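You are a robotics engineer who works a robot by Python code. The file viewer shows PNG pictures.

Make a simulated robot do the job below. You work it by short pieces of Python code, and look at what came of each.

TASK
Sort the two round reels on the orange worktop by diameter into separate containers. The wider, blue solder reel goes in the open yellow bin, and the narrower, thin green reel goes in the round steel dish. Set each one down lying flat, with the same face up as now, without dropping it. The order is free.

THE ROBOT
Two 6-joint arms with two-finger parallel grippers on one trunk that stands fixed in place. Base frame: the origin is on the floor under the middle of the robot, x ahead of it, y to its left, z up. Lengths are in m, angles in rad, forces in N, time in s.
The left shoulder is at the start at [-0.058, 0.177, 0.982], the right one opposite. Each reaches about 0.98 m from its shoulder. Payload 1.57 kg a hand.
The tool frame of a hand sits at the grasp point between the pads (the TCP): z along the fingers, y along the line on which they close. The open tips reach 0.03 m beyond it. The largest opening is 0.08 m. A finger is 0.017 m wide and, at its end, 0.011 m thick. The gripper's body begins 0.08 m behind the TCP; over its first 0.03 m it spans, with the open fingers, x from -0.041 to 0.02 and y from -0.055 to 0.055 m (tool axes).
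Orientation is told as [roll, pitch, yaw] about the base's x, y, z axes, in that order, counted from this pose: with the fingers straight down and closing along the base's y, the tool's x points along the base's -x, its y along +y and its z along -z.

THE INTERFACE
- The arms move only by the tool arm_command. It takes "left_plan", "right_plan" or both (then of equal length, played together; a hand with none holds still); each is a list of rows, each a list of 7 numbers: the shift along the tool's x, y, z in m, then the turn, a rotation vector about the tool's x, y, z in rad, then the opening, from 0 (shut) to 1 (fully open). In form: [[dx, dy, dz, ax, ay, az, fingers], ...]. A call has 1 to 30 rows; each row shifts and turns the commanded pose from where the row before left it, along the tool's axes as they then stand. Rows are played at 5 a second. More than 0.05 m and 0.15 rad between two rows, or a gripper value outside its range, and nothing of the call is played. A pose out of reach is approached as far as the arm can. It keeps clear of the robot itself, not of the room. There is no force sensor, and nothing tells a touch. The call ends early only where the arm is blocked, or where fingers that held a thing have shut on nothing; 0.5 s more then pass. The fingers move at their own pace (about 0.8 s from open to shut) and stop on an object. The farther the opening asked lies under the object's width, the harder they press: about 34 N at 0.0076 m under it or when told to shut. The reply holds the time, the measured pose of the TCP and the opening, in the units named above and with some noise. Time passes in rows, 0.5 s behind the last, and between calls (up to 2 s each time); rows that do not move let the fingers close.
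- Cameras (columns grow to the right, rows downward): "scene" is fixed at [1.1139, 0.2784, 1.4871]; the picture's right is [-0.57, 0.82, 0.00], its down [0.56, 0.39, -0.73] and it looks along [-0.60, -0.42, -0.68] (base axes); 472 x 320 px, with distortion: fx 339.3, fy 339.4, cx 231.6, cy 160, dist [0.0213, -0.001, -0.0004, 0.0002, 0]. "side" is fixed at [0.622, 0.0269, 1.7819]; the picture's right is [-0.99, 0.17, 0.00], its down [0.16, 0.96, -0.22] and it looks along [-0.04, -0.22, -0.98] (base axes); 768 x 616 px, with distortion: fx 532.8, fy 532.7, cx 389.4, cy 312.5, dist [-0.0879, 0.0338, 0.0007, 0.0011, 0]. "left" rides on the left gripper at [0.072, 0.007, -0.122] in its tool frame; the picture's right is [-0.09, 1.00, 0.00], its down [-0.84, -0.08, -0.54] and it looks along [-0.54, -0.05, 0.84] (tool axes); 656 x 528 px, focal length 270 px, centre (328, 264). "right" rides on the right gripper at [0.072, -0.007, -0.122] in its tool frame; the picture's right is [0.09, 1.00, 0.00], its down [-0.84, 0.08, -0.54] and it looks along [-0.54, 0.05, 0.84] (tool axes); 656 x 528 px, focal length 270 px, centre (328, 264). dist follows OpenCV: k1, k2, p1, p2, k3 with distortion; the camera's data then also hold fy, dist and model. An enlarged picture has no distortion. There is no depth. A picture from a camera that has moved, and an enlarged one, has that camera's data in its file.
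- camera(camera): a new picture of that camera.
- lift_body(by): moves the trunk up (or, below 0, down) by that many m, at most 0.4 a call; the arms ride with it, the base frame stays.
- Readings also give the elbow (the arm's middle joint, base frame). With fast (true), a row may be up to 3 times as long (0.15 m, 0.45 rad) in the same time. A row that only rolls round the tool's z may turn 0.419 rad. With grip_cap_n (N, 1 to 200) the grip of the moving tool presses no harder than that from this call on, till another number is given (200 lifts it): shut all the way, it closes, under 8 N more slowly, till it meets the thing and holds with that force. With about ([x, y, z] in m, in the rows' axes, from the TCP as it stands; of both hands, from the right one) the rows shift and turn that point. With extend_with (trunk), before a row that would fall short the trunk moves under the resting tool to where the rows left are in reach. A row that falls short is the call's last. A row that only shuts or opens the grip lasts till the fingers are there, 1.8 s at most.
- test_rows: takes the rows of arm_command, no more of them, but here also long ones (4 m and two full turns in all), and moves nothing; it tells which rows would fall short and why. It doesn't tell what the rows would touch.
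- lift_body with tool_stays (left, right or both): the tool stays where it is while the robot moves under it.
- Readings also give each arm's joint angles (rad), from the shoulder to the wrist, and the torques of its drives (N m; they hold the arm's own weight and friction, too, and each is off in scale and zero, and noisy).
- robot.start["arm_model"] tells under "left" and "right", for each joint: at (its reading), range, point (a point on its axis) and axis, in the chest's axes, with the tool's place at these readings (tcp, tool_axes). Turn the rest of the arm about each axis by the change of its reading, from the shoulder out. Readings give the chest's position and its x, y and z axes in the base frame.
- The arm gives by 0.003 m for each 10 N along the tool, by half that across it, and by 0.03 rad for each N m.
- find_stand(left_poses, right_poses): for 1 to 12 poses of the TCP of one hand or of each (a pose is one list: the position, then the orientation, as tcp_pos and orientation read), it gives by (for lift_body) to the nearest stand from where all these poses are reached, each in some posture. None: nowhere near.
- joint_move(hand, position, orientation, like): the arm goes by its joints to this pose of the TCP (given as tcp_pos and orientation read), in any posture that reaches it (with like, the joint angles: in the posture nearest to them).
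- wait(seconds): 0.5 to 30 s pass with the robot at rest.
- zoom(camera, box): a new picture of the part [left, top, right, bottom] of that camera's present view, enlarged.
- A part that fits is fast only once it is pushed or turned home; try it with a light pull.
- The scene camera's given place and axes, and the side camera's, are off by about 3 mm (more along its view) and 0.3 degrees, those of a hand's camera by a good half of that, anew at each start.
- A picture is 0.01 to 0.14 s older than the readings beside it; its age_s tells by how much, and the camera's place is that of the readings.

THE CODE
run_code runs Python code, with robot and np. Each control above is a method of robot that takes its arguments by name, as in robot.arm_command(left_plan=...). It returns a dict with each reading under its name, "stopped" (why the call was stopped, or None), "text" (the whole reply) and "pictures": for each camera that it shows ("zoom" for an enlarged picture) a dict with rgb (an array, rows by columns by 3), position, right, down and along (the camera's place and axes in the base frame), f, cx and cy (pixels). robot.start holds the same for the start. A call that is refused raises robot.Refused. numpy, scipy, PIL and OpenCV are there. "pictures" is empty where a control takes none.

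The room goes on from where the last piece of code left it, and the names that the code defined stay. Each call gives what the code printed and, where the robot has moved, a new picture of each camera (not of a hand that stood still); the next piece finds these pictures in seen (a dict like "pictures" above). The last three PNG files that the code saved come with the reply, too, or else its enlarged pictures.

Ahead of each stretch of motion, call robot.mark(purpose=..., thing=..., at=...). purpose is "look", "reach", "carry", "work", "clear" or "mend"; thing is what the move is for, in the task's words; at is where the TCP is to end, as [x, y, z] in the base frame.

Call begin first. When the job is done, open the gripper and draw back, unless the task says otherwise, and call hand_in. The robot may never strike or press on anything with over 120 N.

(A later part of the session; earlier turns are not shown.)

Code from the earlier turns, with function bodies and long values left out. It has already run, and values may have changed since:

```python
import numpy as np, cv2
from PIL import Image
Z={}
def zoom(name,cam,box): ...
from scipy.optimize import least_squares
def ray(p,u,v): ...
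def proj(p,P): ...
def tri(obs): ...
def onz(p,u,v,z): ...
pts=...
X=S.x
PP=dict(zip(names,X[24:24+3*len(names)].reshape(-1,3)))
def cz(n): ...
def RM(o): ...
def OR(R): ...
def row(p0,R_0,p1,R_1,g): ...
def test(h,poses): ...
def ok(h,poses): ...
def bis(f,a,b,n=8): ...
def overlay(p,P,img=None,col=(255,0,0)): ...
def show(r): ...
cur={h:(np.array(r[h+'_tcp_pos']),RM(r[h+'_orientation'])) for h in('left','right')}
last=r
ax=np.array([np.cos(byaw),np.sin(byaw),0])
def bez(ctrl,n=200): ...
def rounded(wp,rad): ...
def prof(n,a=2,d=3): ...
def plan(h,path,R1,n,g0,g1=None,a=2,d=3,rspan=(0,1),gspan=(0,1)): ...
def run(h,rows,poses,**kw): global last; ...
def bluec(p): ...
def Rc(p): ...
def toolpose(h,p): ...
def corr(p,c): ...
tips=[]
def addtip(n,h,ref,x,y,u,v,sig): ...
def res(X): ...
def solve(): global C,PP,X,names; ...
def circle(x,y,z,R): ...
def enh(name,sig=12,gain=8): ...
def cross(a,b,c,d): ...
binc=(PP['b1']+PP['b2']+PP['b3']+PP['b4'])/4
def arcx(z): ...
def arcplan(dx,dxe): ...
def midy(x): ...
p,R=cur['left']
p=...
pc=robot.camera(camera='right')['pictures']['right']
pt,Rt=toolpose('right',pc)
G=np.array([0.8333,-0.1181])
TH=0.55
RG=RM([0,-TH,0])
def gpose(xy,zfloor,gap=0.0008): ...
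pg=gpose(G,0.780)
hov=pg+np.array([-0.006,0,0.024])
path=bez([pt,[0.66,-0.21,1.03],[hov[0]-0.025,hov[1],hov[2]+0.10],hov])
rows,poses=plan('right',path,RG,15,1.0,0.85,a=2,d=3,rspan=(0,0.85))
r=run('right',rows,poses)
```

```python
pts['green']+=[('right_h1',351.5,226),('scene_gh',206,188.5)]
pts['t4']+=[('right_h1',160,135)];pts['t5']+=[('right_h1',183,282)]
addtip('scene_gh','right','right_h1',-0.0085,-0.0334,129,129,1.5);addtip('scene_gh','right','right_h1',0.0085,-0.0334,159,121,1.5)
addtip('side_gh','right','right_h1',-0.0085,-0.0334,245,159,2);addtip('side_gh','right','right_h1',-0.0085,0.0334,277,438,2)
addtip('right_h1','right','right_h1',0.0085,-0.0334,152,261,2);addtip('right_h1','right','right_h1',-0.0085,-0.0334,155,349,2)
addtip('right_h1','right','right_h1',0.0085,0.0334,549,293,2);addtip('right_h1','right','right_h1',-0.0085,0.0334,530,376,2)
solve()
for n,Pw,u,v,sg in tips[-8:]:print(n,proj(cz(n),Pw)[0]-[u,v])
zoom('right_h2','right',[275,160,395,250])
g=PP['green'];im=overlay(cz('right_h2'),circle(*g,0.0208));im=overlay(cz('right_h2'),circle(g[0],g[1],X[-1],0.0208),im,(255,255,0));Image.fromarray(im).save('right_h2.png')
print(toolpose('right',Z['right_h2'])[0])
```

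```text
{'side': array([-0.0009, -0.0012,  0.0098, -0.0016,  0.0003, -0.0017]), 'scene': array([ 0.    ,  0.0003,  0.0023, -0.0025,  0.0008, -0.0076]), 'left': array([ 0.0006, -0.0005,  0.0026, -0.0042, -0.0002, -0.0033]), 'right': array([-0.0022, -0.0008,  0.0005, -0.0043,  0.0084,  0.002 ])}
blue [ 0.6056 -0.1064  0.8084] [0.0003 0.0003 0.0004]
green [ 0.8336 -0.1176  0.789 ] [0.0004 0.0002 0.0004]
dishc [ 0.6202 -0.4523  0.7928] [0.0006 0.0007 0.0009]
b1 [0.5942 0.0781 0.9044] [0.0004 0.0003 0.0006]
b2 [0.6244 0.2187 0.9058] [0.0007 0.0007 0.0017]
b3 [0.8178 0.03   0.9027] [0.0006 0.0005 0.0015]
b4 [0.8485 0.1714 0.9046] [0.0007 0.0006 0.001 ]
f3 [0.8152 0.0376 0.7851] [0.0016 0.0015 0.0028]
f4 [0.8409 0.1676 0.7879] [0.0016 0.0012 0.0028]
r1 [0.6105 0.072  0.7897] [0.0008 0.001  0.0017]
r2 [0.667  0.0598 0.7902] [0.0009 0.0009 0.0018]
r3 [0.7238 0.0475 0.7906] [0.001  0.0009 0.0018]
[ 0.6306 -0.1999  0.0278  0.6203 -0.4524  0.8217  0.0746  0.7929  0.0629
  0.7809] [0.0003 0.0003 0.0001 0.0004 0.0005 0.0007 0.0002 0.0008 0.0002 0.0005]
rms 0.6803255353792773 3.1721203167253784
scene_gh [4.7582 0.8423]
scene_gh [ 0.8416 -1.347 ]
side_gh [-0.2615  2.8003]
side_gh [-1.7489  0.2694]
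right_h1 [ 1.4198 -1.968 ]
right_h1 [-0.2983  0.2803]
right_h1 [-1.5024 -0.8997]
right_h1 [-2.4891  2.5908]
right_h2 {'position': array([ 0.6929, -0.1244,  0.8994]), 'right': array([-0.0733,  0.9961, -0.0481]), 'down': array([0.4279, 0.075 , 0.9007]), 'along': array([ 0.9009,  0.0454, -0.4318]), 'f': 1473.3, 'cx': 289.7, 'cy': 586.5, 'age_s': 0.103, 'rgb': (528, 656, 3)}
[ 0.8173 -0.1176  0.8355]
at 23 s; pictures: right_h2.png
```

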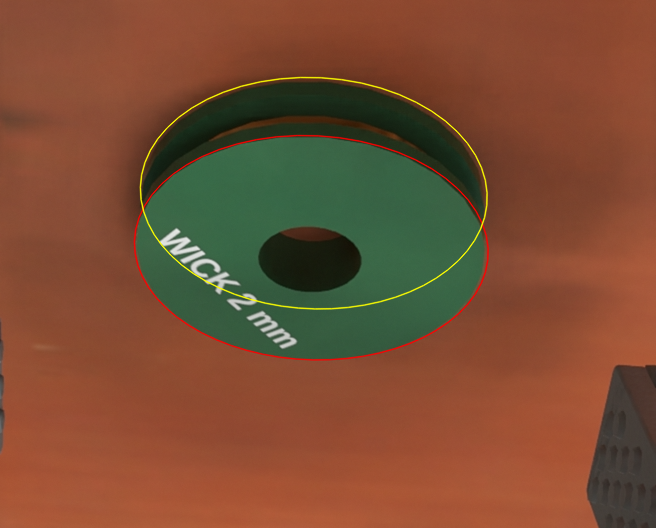

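```python
G=PP['green'][:2];ZT=0.781
cur['right']=(toolpose('right',Z['right_h2'])[0],cur['right'][1])
pg=gpose(G,ZT,0.0007);print(pg)
rows,poses=plan('right',np.array([cur['right'][0],pg]),RG,4,0.85,0.75,a=1,d=2,gspan=(0.5,1))
rows+=[[0,0,0,0,0,0,0.0]]
robot.mark(purpose='reach',thing='thin green reel',at=[float(x) for x in pg])
r=run('right',rows,poses,grip_cap_n=14)
if r:
    zoom('right_g','right',[270,195,390,295]);print(toolpose('right',Z['right_g'])[0])
    zoom('scene_gg','scene',[131,221,191,269])
```

```text
[ 0.8232 -0.1176  0.8117]
max step 0.0113 0.0
stopped None
clock: 24.9
right_tcp_pos: [0.823, -0.1192, 0.8105]
right_orientation: [0.002, -0.554, -0.005]
right_gripper_width: 0.0409
right_joint angles: [-0.079, 1.292, 0.0, 1.798, -0.061, 0.935, 0.103]
right_joint torques: [-1.04, -41.94, 0.32, -12.76, 0.12, -0.82, -0.24]
right_elbow: [0.3075, -0.1511, 1.1046]
right joints allow a turn about the tool's z of: [2.793, -2.967]
trunk travel left (down, up): [-0.318, 0.01]
chest position: [-0.0571, -0.0, 1.0414]
chest axes: [[0.9962, 0.0, -0.0869], [0.0, 1.0, 0.0], [0.0869, 0.0, 0.9962]]
err [-0.0002 -0.0016 -0.0012] [ 0.002 -0.004 -0.005]
right_g {'position': array([ 0.698 , -0.1247,  0.8762]), 'right': array([-0.0738,  0.9961, -0.0485]), 'down': array([0.4305, 0.0758, 0.8994]), 'along': array([ 0.8996,  0.0454, -0.4344]), 'f': 1423.0, 'cx': 317.4, 'cy': 364.3, 'age_s': 0.096, 'rgb': (528, 656, 3)}
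[ 0.8222 -0.1179  0.8119]
scene_gg {'position': array([1.1139, 0.2784, 1.4871]), 'right': array([-0.5676,  0.8233,  0.    ]), 'down': array([ 0.5593,  0.3855, -0.7339]), 'along': array([-0.6042, -0.4165, -0.6793]), 'f': 2262.7, 'cx': 705.7, 'cy': -406.2, 'age_s': 0.111, 'rgb': (319, 472, 3)}
at 25 s; pictures: scene, right, side, right_g.png, scene_gg.png
```

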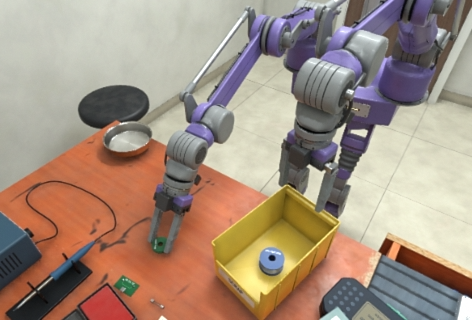

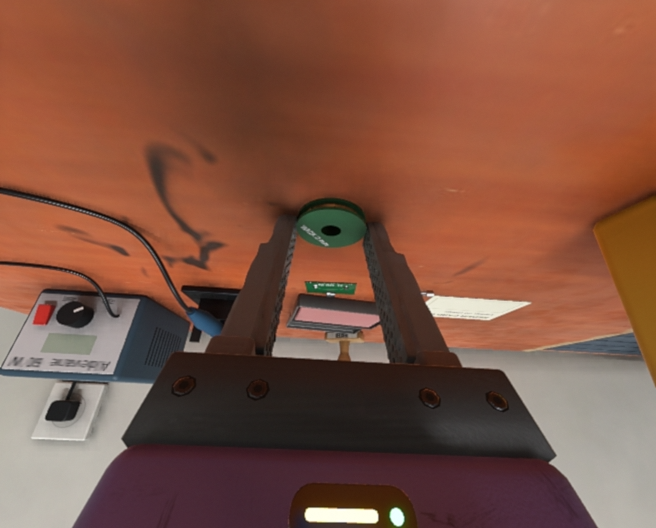

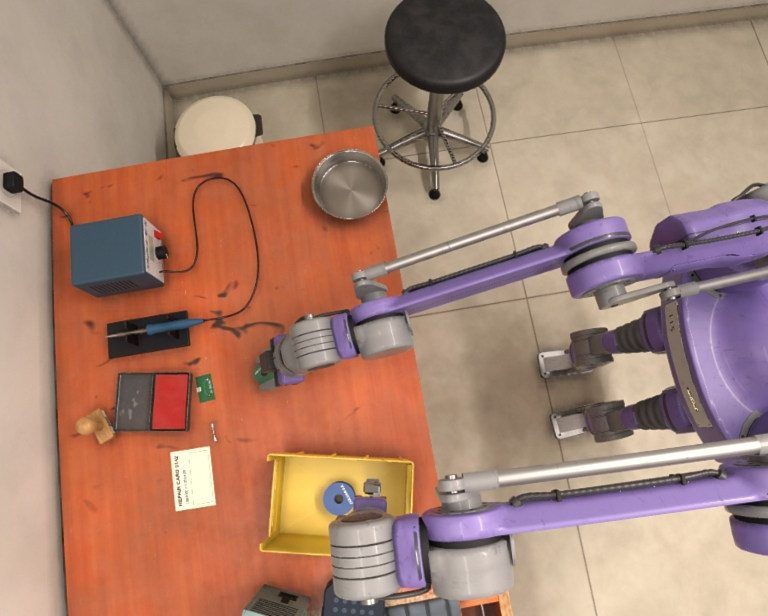

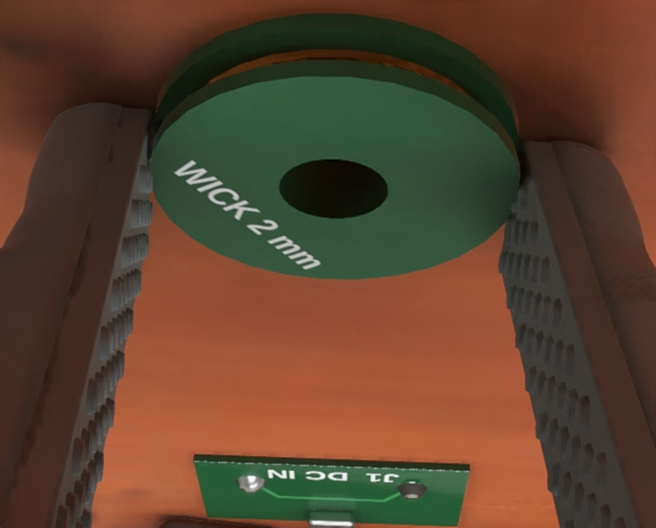

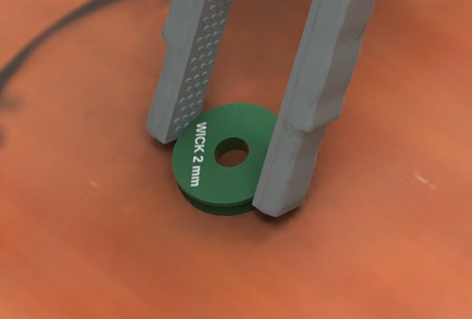

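```python
ptg,Rtg=toolpose('right',Z['right_g']);OFF=ptg-np.array([G[0],G[1],ZT])
D=np.array([X[-7],X[-6],X[-3]]);PD=D+OFF;print(OFF,D,PD)
p0=cur['right'][0]
path=rounded([p0,[p0[0]-0.008,p0[1]-0.006,0.868],[PD[0],PD[1],0.892],[PD[0],PD[1],0.858]],[(0.045,0.08),(0.07,0.03)])
rows,poses=plan('right',path,RG,16,0.0,a=3,d=3)
print(np.array([p for p,_ in poses]))
robot.mark(purpose='carry',thing='thin green reel',at=[float(x) for x in PD])
r=run('right',rows,poses)
if r:
    zoom('right_c','right',[270,195,390,295]);print(toolpose('right',Z['right_c'])[0])
    zoom('right_c2','right',[185,95,475,325])
    im=overlay(cz('right_c2'),circle(D[0],D[1],X[-5],X[-4]));im=overlay(cz('right_c2'),circle(*D,X[-2]),im,(255,255,0));Image.fromarray(np.hstack([im,Z['right_c2']['rgb']])).save('right_c2.png')
    zoom('scene_c2','scene',[90,105,170,165])
```

```text
[-0.0114 -0.0002  0.0309] [ 0.6203 -0.4524  0.7929] [ 0.6089 -0.4526  0.8238]
max step 0.0354 0.0
[[ 0.8223 -0.1182  0.8175]
 [ 0.8197 -0.1207  0.8328]
 [ 0.8106 -0.1328  0.8529]
 [ 0.7929 -0.1595  0.8674]
 [ 0.7742 -0.189   0.8727]
 [ 0.7554 -0.2189  0.8749]
 [ 0.7367 -0.2488  0.8771]
 [ 0.7179 -0.2787  0.8793]
 [ 0.6992 -0.3086  0.8815]
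 [ 0.6804 -0.3385  0.8837]
 [ 0.6617 -0.3684  0.8859]
 [ 0.6429 -0.3983  0.888 ]
 [ 0.6242 -0.4282  0.8864]
 [ 0.612  -0.4475  0.8766]
 [ 0.6089 -0.4526  0.8631]
 [ 0.6089 -0.4526  0.858 ]]
stopped None
clock: 28.5
right_tcp_pos: [0.6081, -0.4535, 0.8569]
right_orientation: [0.002, -0.554, -0.005]
right_gripper_width: 0.041
right_joint angles: [0.49, 0.768, 0.0, 2.241, 0.333, 1.016, -0.581]
right_joint torques: [0.61, -31.21, 0.37, -11.59, 0.36, -0.72, -0.23]
right_elbow: [0.2027, -0.291, 1.2676]
right joints allow a turn about the tool's z of: [3.491, -2.443]
trunk travel left (down, up): [-0.318, 0.01]
chest position: [-0.0571, -0.0, 1.0414]
chest axes: [[0.9962, -0.0001, -0.0868], [0.0001, 1.0, 0.0], [0.0868, 0.0, 0.9962]]
err [-0.0008 -0.0009 -0.0011] [ 0.002 -0.004 -0.005]
right_c {'position': array([ 0.4814, -0.4606,  0.9219]), 'right': array([-0.075 ,  0.996 , -0.0494]), 'down': array([0.4296, 0.077 , 0.8998]), 'along': array([ 0.8999,  0.0462, -0.4336]), 'f': 1423.0, 'cx': 317.4, 'cy': 364.3, 'age_s': 0.103, 'rgb': (528, 656, 3)}
[ 0.6056 -0.4537  0.8578]
right_c2 {'position': array([ 0.4814, -0.4606,  0.9219]), 'right': array([-0.075 ,  0.996 , -0.0494]), 'down': array([0.4296, 0.077 , 0.8998]), 'along': array([ 0.8999,  0.0462, -0.4336]), 'f': 609.7, 'cx': 323.5, 'cy': 386.2, 'age_s': 0.103, 'rgb': (528, 656, 3)}
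scene_c2 {'position': array([1.1139, 0.2784, 1.4871]), 'right': array([-0.5676,  0.8233,  0.    ]), 'down': array([ 0.5593,  0.3855, -0.7339]), 'along': array([-0.6042, -0.4165, -0.6793]), 'f': 1805.9, 'cx': 775.2, 'cy': 292.2, 'age_s': 0.084, 'rgb': (319, 472, 3)}
at 28 s; pictures: scene, right, side, right_c.png, right_c2.png, scene_c2.png
```

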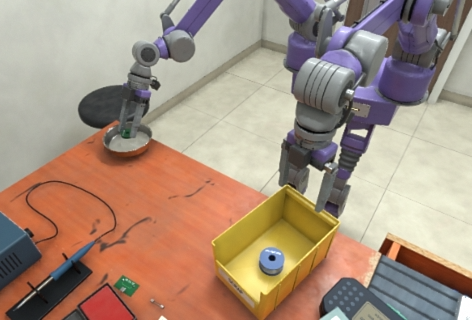

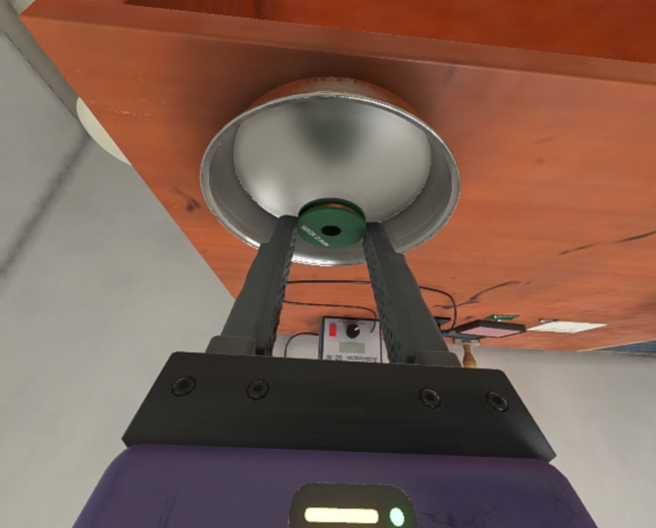

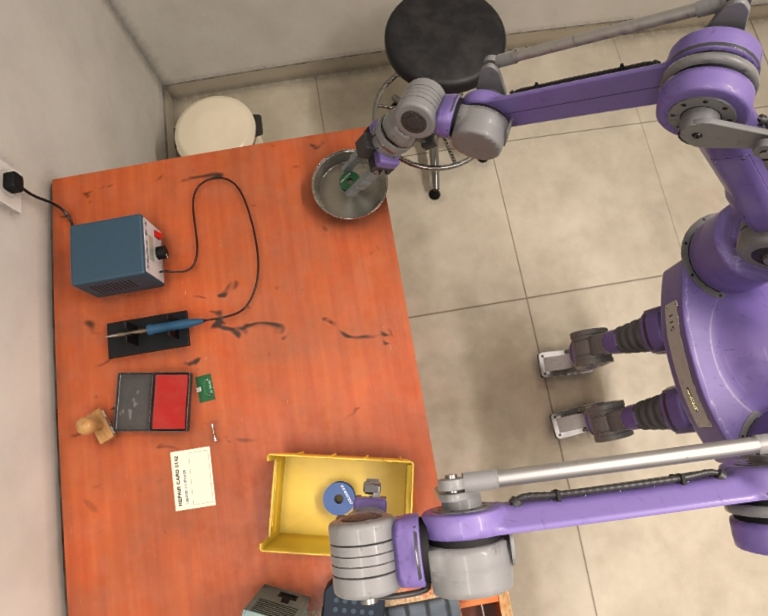

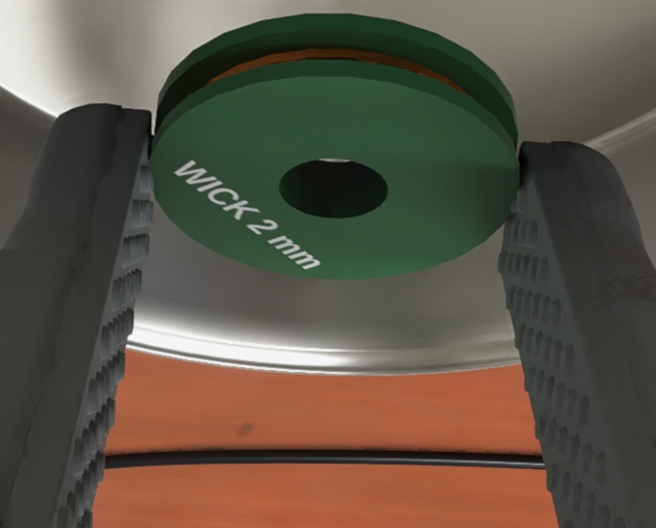

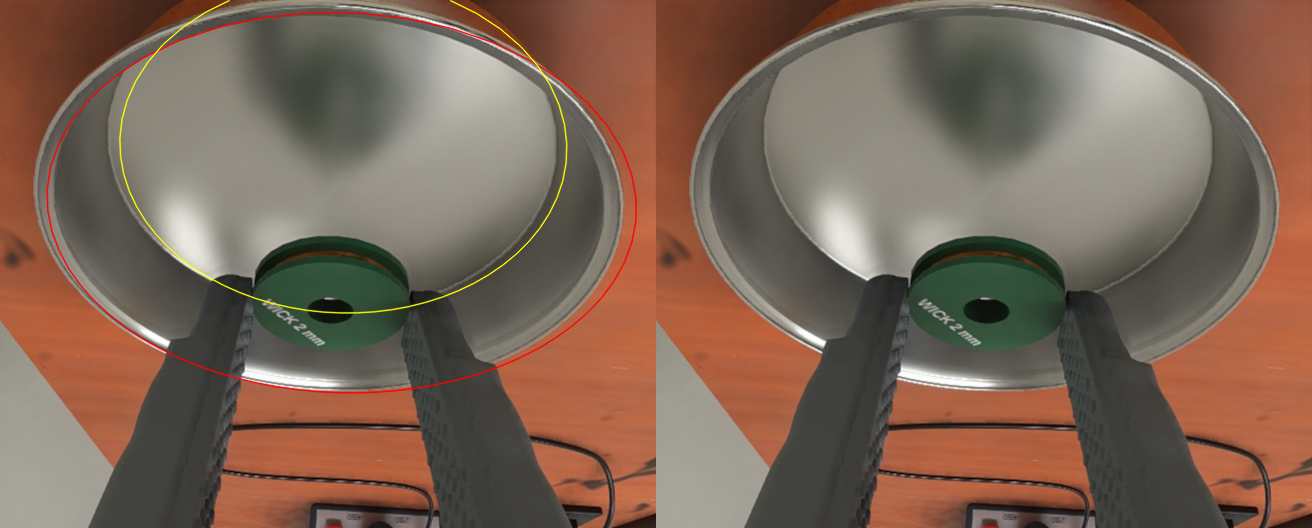

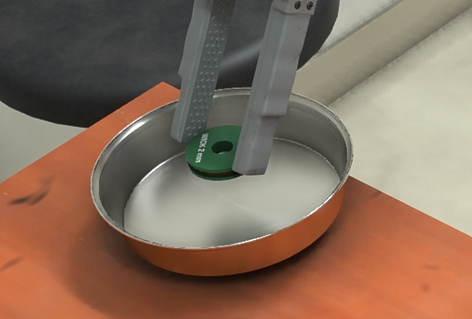

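```python
zoom('side_c3','side',[305,145,395,225]);zoom('scene_c3','scene',[100,118,156,160]);zoom('right_c3','right',[185,70,475,300])
print(toolpose('right',Z['right_c3'])[0])
```

```text
side_c3 {'position': array([0.622 , 0.0269, 1.7819]), 'right': array([-0.986 ,  0.1665,  0.    ]), 'down': array([ 0.1624,  0.962 , -0.2194]), 'along': array([-0.0365, -0.2163, -0.9756]), 'f': 4001.0, 'cx': 683.6, 'cy': 1273.0, 'age_s': 0.088, 'rgb': (614, 768, 3)}
scene_c3 {'position': array([1.1139, 0.2784, 1.4871]), 'right': array([-0.5676,  0.8233,  0.    ]), 'down': array([ 0.5593,  0.3855, -0.7339]), 'along': array([-0.6042, -0.4165, -0.6793]), 'f': 2580.3, 'cx': 1021.9, 'cy': 318.8, 'age_s': 0.084, 'rgb': (319, 472, 3)}
right_c3 {'position': array([ 0.4814, -0.4606,  0.9219]), 'right': array([-0.075 ,  0.996 , -0.0494]), 'down': array([0.4296, 0.077 , 0.8998]), 'along': array([ 0.8999,  0.0462, -0.4336]), 'f': 609.7, 'cx': 323.5, 'cy': 442.7, 'age_s': 0.103, 'rgb': (528, 656, 3)}
[ 0.6056 -0.4537  0.8578]
at 28 s; pictures: side_c3.png, scene_c3.png, right_c3.png
```

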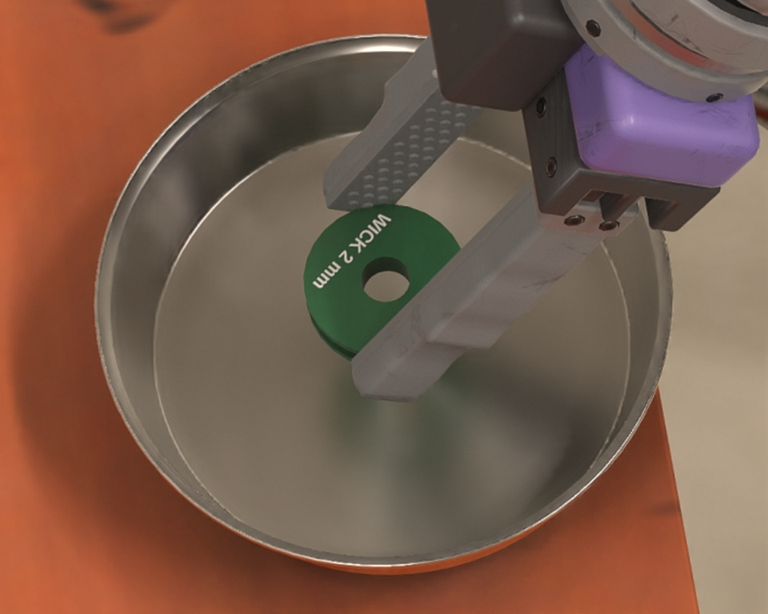

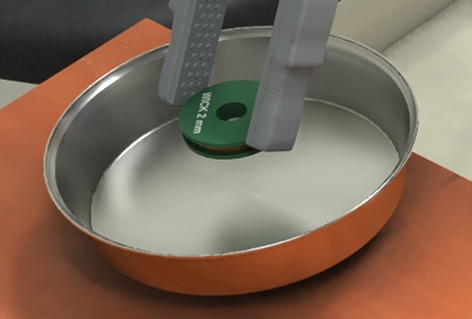

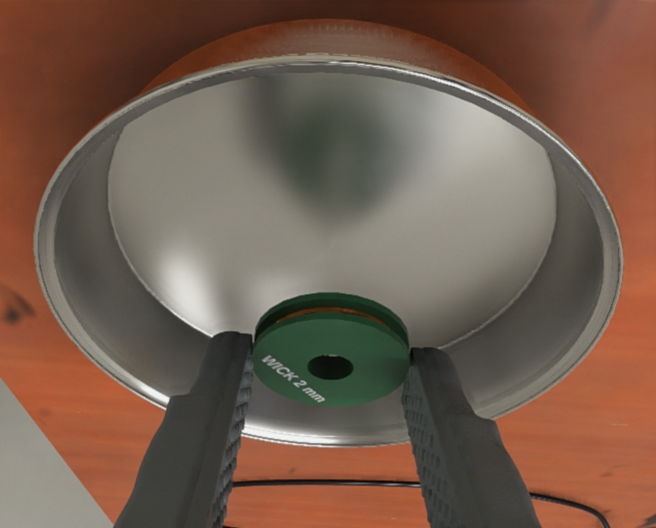

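```python
def fitc(obs,x0,R=None):
    def f(x):
        return [np.hypot(*(onz(cz(n),u,v,x[2])[:2]-x[:2]))-(R or x[3]) for n,uv in obs for u,v in uv]
    S=least_squares(f,x0[:3] if R else x0);return S.x,np.std(S.fun)
print('reel top',tri([(cz('side_c3'),385.5,279.5),(cz('scene_c3'),231,112)]))
fl=[('side_c3',[(154,350),(181,252),(250,177),(320,141),(480,146),(630,340),(600,455),(200,485)]),('scene_c3',[(91,215),(100,178),(140,137),(170,121),(320,101),(370,120),(398,155)])]
fr=[('right_c3',[(108,190),(125,258),(160,301),(205,333),(470,334),(520,292),(548,245),(556,200),(118,137),(548,155)])]
a=fitc(fl,[0.62,-0.452,0.79,0.063]);print('floor fixed',a)
print('floor hand',fitc(fr,[0.62,-0.452,0.79,0.063],a[0][3]))
rim=[('side_c3',[(95,305),(130,180),(240,72),(372,35),(673,300),(658,387),(540,522),(390,567),(220,522),(125,418)]),('scene_c3',[(43,168),(70,104),(150,51),(250,27),(360,45),(418,115),(400,170),(300,234),(180,256),(90,233)])]
rr=[('right_c3',[(34,245),(70,153),(200,77),(330,57),(480,92),(590,175),(623,255),(580,363),(330,446),(100,369)])]
a=fitc(rim,[0.62,-0.452,0.82,0.075]);print('rim fixed',a);print('rim hand',fitc(rr,[0.62,-0.452,0.82,0.075],a[0][3]))
print('centre',tri([(cz('side_dish'),392,340),(cz('scene_dish2'),249,190)]),onz(cz('right_c3'),333,245,0.7929))
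```

```text
reel top (array([ 0.6192, -0.4511,  0.8336]), array([0.0001, 0.0001]))
floor fixed (array([ 0.6204, -0.452 ,  0.7927,  0.063 ]), np.float64(0.00024505888751351617))
floor hand (array([ 0.6196, -0.4555,  0.7921]), np.float64(0.00018713232462766588))
rim fixed (array([ 0.6201, -0.4527,  0.8213,  0.0742]), np.float64(0.0004585710991317523))
rim hand (array([ 0.6191, -0.4555,  0.8215]), np.float64(0.0002678618170394492))
centre (array([ 0.6198, -0.4521,  0.7924]), array([0.0004, 0.0004])) [ 0.6167 -0.4547  0.7929]
at 28 s; pictures: none, as the robot has not moved
```

```python
p0=cur['right'][0];pe=p0+np.array([0.0015,-0.001,-0.035])
rows,poses=plan('right',np.array([p0,pe]),RG,5,0.0,a=1,d=3)
robot.mark(purpose='carry',thing='thin green reel',at=[float(x) for x in pe])
r=run('right',rows,poses)
if r:
    zoom('right_d','right',[270,195,390,295]);print(toolpose('right',Z['right_d'])[0])
    zoom('side_d3','side',[305,145,395,225]);zoom('scene_d3','scene',[100,118,156,160])
```

```text
max step 0.0132 0.0
stopped None
clock: 29.6
right_tcp_pos: [0.6094, -0.4537, 0.8239]
right_orientation: [0.002, -0.555, -0.005]
right_gripper_width: 0.041
right_joint angles: [0.489, 0.84, 0.0, 2.304, 0.333, 1.014, -0.579]
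right_joint torques: [0.79, -29.21, 0.49, -7.51, 0.22, 0.19, -0.34]
right_elbow: [0.2197, -0.2974, 1.2499]
right joints allow a turn about the tool's z of: [3.491, -2.443]
trunk travel left (down, up): [-0.318, 0.01]
chest position: [-0.0574, 0.0002, 1.0415]
chest axes: [[0.9963, 0.0, -0.0862], [0.0, 1.0, -0.0002], [0.0862, 0.0002, 0.9963]]
err [-0.001  -0.0001  0.0009] [ 0.002 -0.005 -0.005]
right_d {'position': array([ 0.484 , -0.4606,  0.8896]), 'right': array([-0.0735,  0.9961, -0.0488]), 'down': array([0.427 , 0.0756, 0.9011]), 'along': array([ 0.9012,  0.0454, -0.4309]), 'f': 1423.0, 'cx': 317.4, 'cy': 364.3, 'age_s': 0.083, 'rgb': (528, 656, 3)}
[ 0.6084 -0.4538  0.8258]
side_d3 {'position': array([0.622 , 0.0269, 1.7819]), 'right': array([-0.986 ,  0.1665,  0.    ]), 'down': array([ 0.1624,  0.962 , -0.2194]), 'along': array([-0.0365, -0.2163, -0.9756]), 'f': 4001.0, 'cx': 683.6, 'cy': 1273.0, 'age_s': 0.102, 'rgb': (614, 768, 3)}
scene_d3 {'position': array([1.1139, 0.2784, 1.4871]), 'right': array([-0.5676,  0.8233,  0.    ]), 'down': array([ 0.5593,  0.3855, -0.7339]), 'along': array([-0.6042, -0.4165, -0.6793]), 'f': 2580.3, 'cx': 1021.9, 'cy': 318.8, 'age_s': 0.098, 'rgb': (319, 472, 3)}
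at 30 s; pictures: scene, right, side, right_d.png, side_d3.png, scene_d3.png
```

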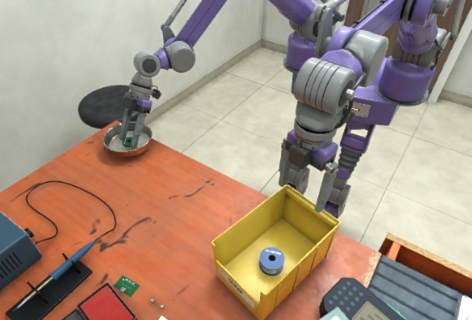

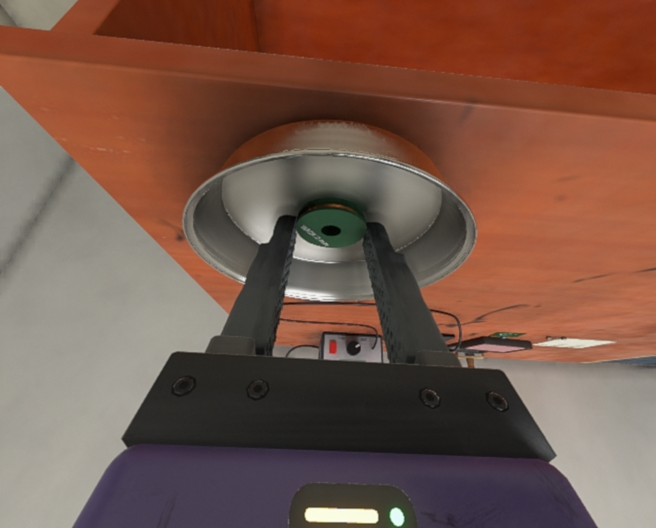

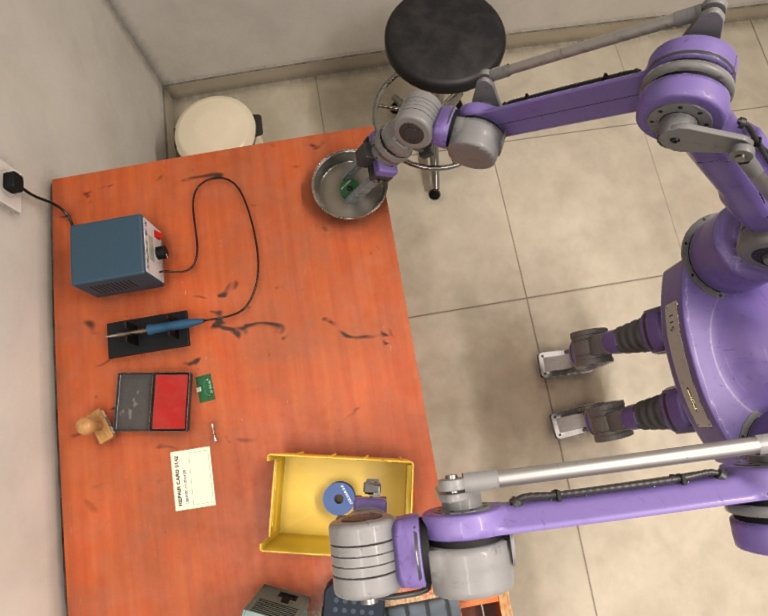

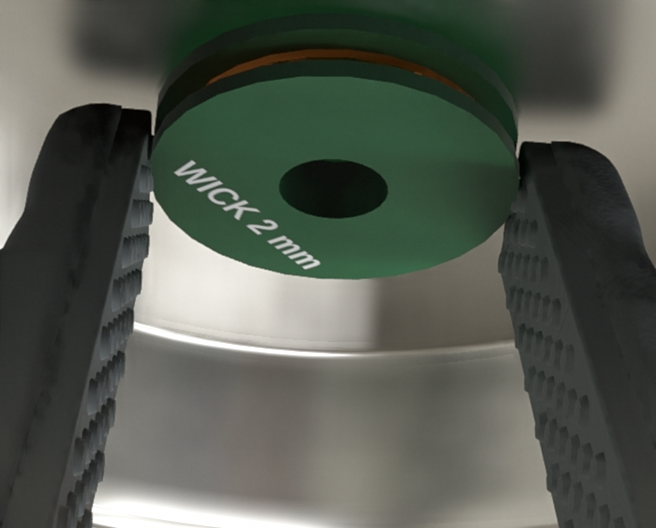

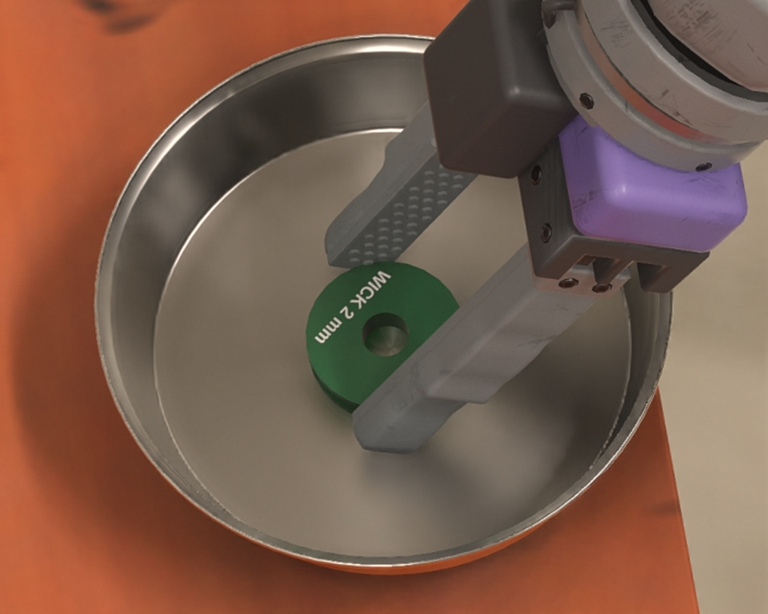

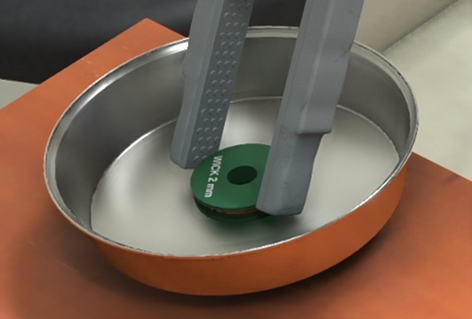

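```python
p0=cur['right'][0];p1=p0+np.array([0,0,0.002])
r0=[row(p0,RG,p1,RG,0.75),[0,0,0,0,0,0,0.75],[0,0,0,0,0,0,0.75]]
cur['right']=(p1,RG);pe=p1+np.array([-0.05,0.01,0.14])
rows,poses=plan('right',bez([p1,p1+[-0.005,0,0.075],pe]),RG,7,0.75,1.0,a=2,d=2,gspan=(0.35,0.8))
robot.mark(purpose='clear',thing='thin green reel',at=[float(x) for x in pe])
r=run('right',r0+rows,poses)
if r:
    zoom('side_f','side',[305,145,395,225]);zoom('scene_f','scene',[100,118,156,160]);zoom('scene_fb','scene',[180,175,380,320])
```

```text
max step 0.0325 0.0
stopped None
clock: 32.1
right_tcp_pos: [0.5582, -0.4452, 0.9616]
right_orientation: [0.002, -0.554, -0.005]
right_gripper_width: 0.0801
right_joint angles: [0.527, 0.469, 0.0, 2.082, 0.354, 1.028, -0.621]
right_joint torques: [0.75, -27.14, 1.0, -12.46, 0.54, -0.71, -0.33]
right_elbow: [0.1314, -0.2568, 1.3329]
right joints allow a turn about the tool's z of: [3.491, -2.269]
trunk travel left (down, up): [-0.318, 0.01]
chest position: [-0.0571, -0.0, 1.0414]
chest axes: [[0.9962, 0.0, -0.0869], [0.0, 1.0, 0.0], [0.0869, 0.0, 0.9962]]
err [-0.0022 -0.0016 -0.0034] [ 0.002 -0.004 -0.005]
side_f {'position': array([0.622 , 0.0269, 1.7819]), 'right': array([-0.986 ,  0.1665,  0.    ]), 'down': array([ 0.1624,  0.962 , -0.2194]), 'along': array([-0.0365, -0.2163, -0.9756]), 'f': 4001.0, 'cx': 683.6, 'cy': 1273.0, 'age_s': 0.078, 'rgb': (614, 768, 3)}
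scene_f {'position': array([1.1139, 0.2784, 1.4871]), 'right': array([-0.5676,  0.8233,  0.    ]), 'down': array([ 0.5593,  0.3855, -0.7339]), 'along': array([-0.6042, -0.4165, -0.6793]), 'f': 2580.3, 'cx': 1021.9, 'cy': 318.8, 'age_s': 0.108, 'rgb': (319, 472, 3)}
scene_fb {'position': array([1.1139, 0.2784, 1.4871]), 'right': array([-0.5676,  0.8233,  0.    ]), 'down': array([ 0.5593,  0.3855, -0.7339]), 'along': array([-0.6042, -0.4165, -0.6793]), 'f': 750.0, 'cx': 129.6, 'cy': -33.1, 'age_s': 0.108, 'rgb': (319, 472, 3)}
at 32 s; pictures: scene, right, side, side_f.png, scene_f.png, scene_fb.png
```

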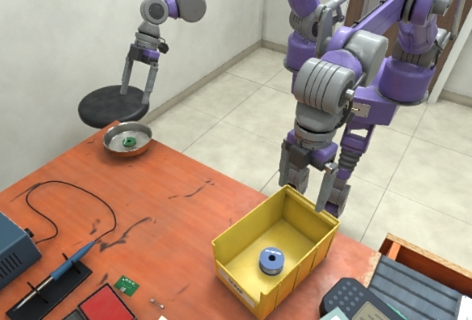

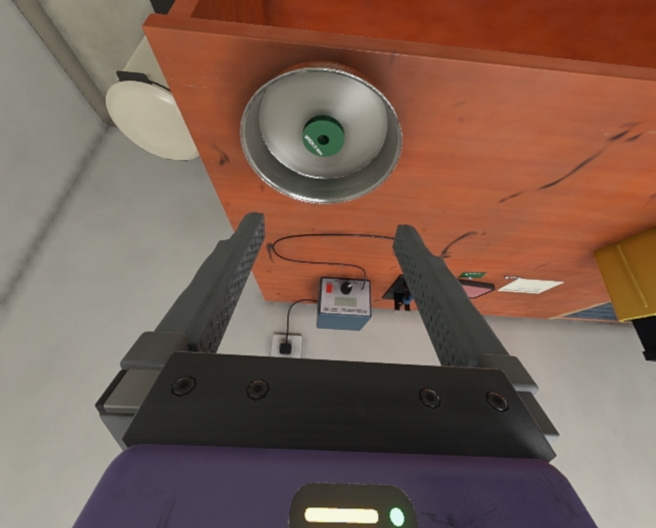

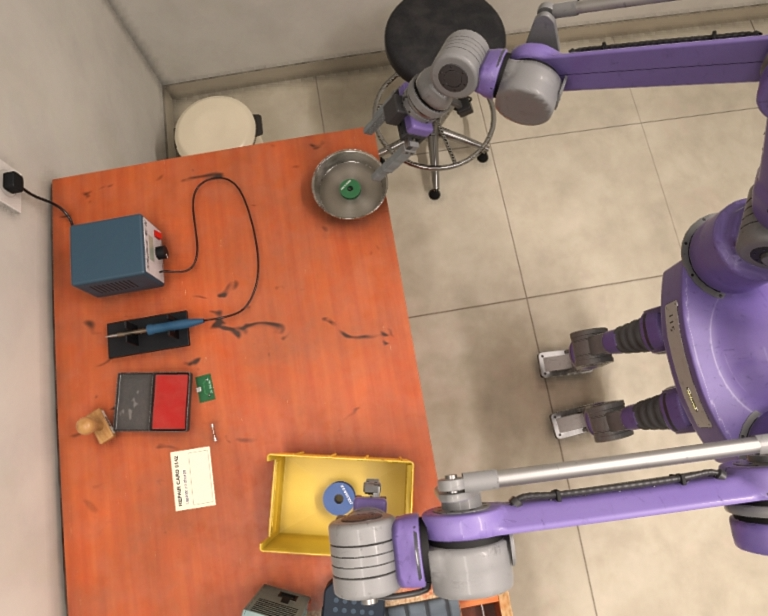

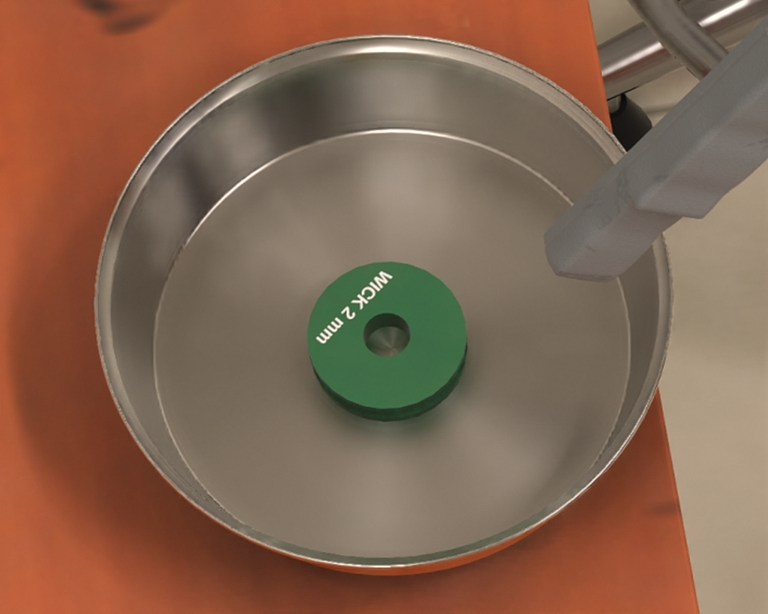

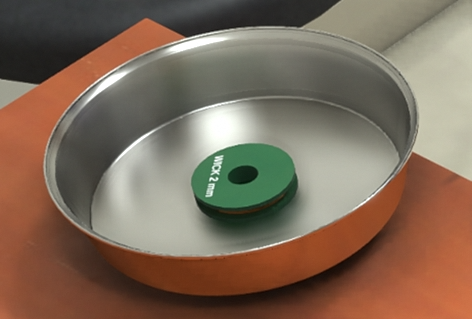

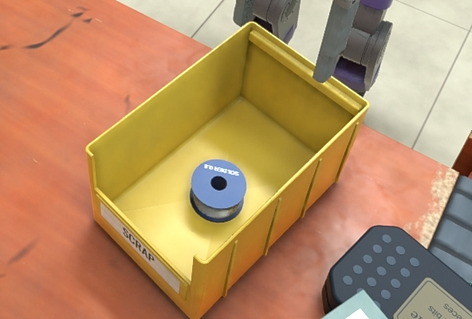

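Request:
hand_in()

```text
Handed in.
```

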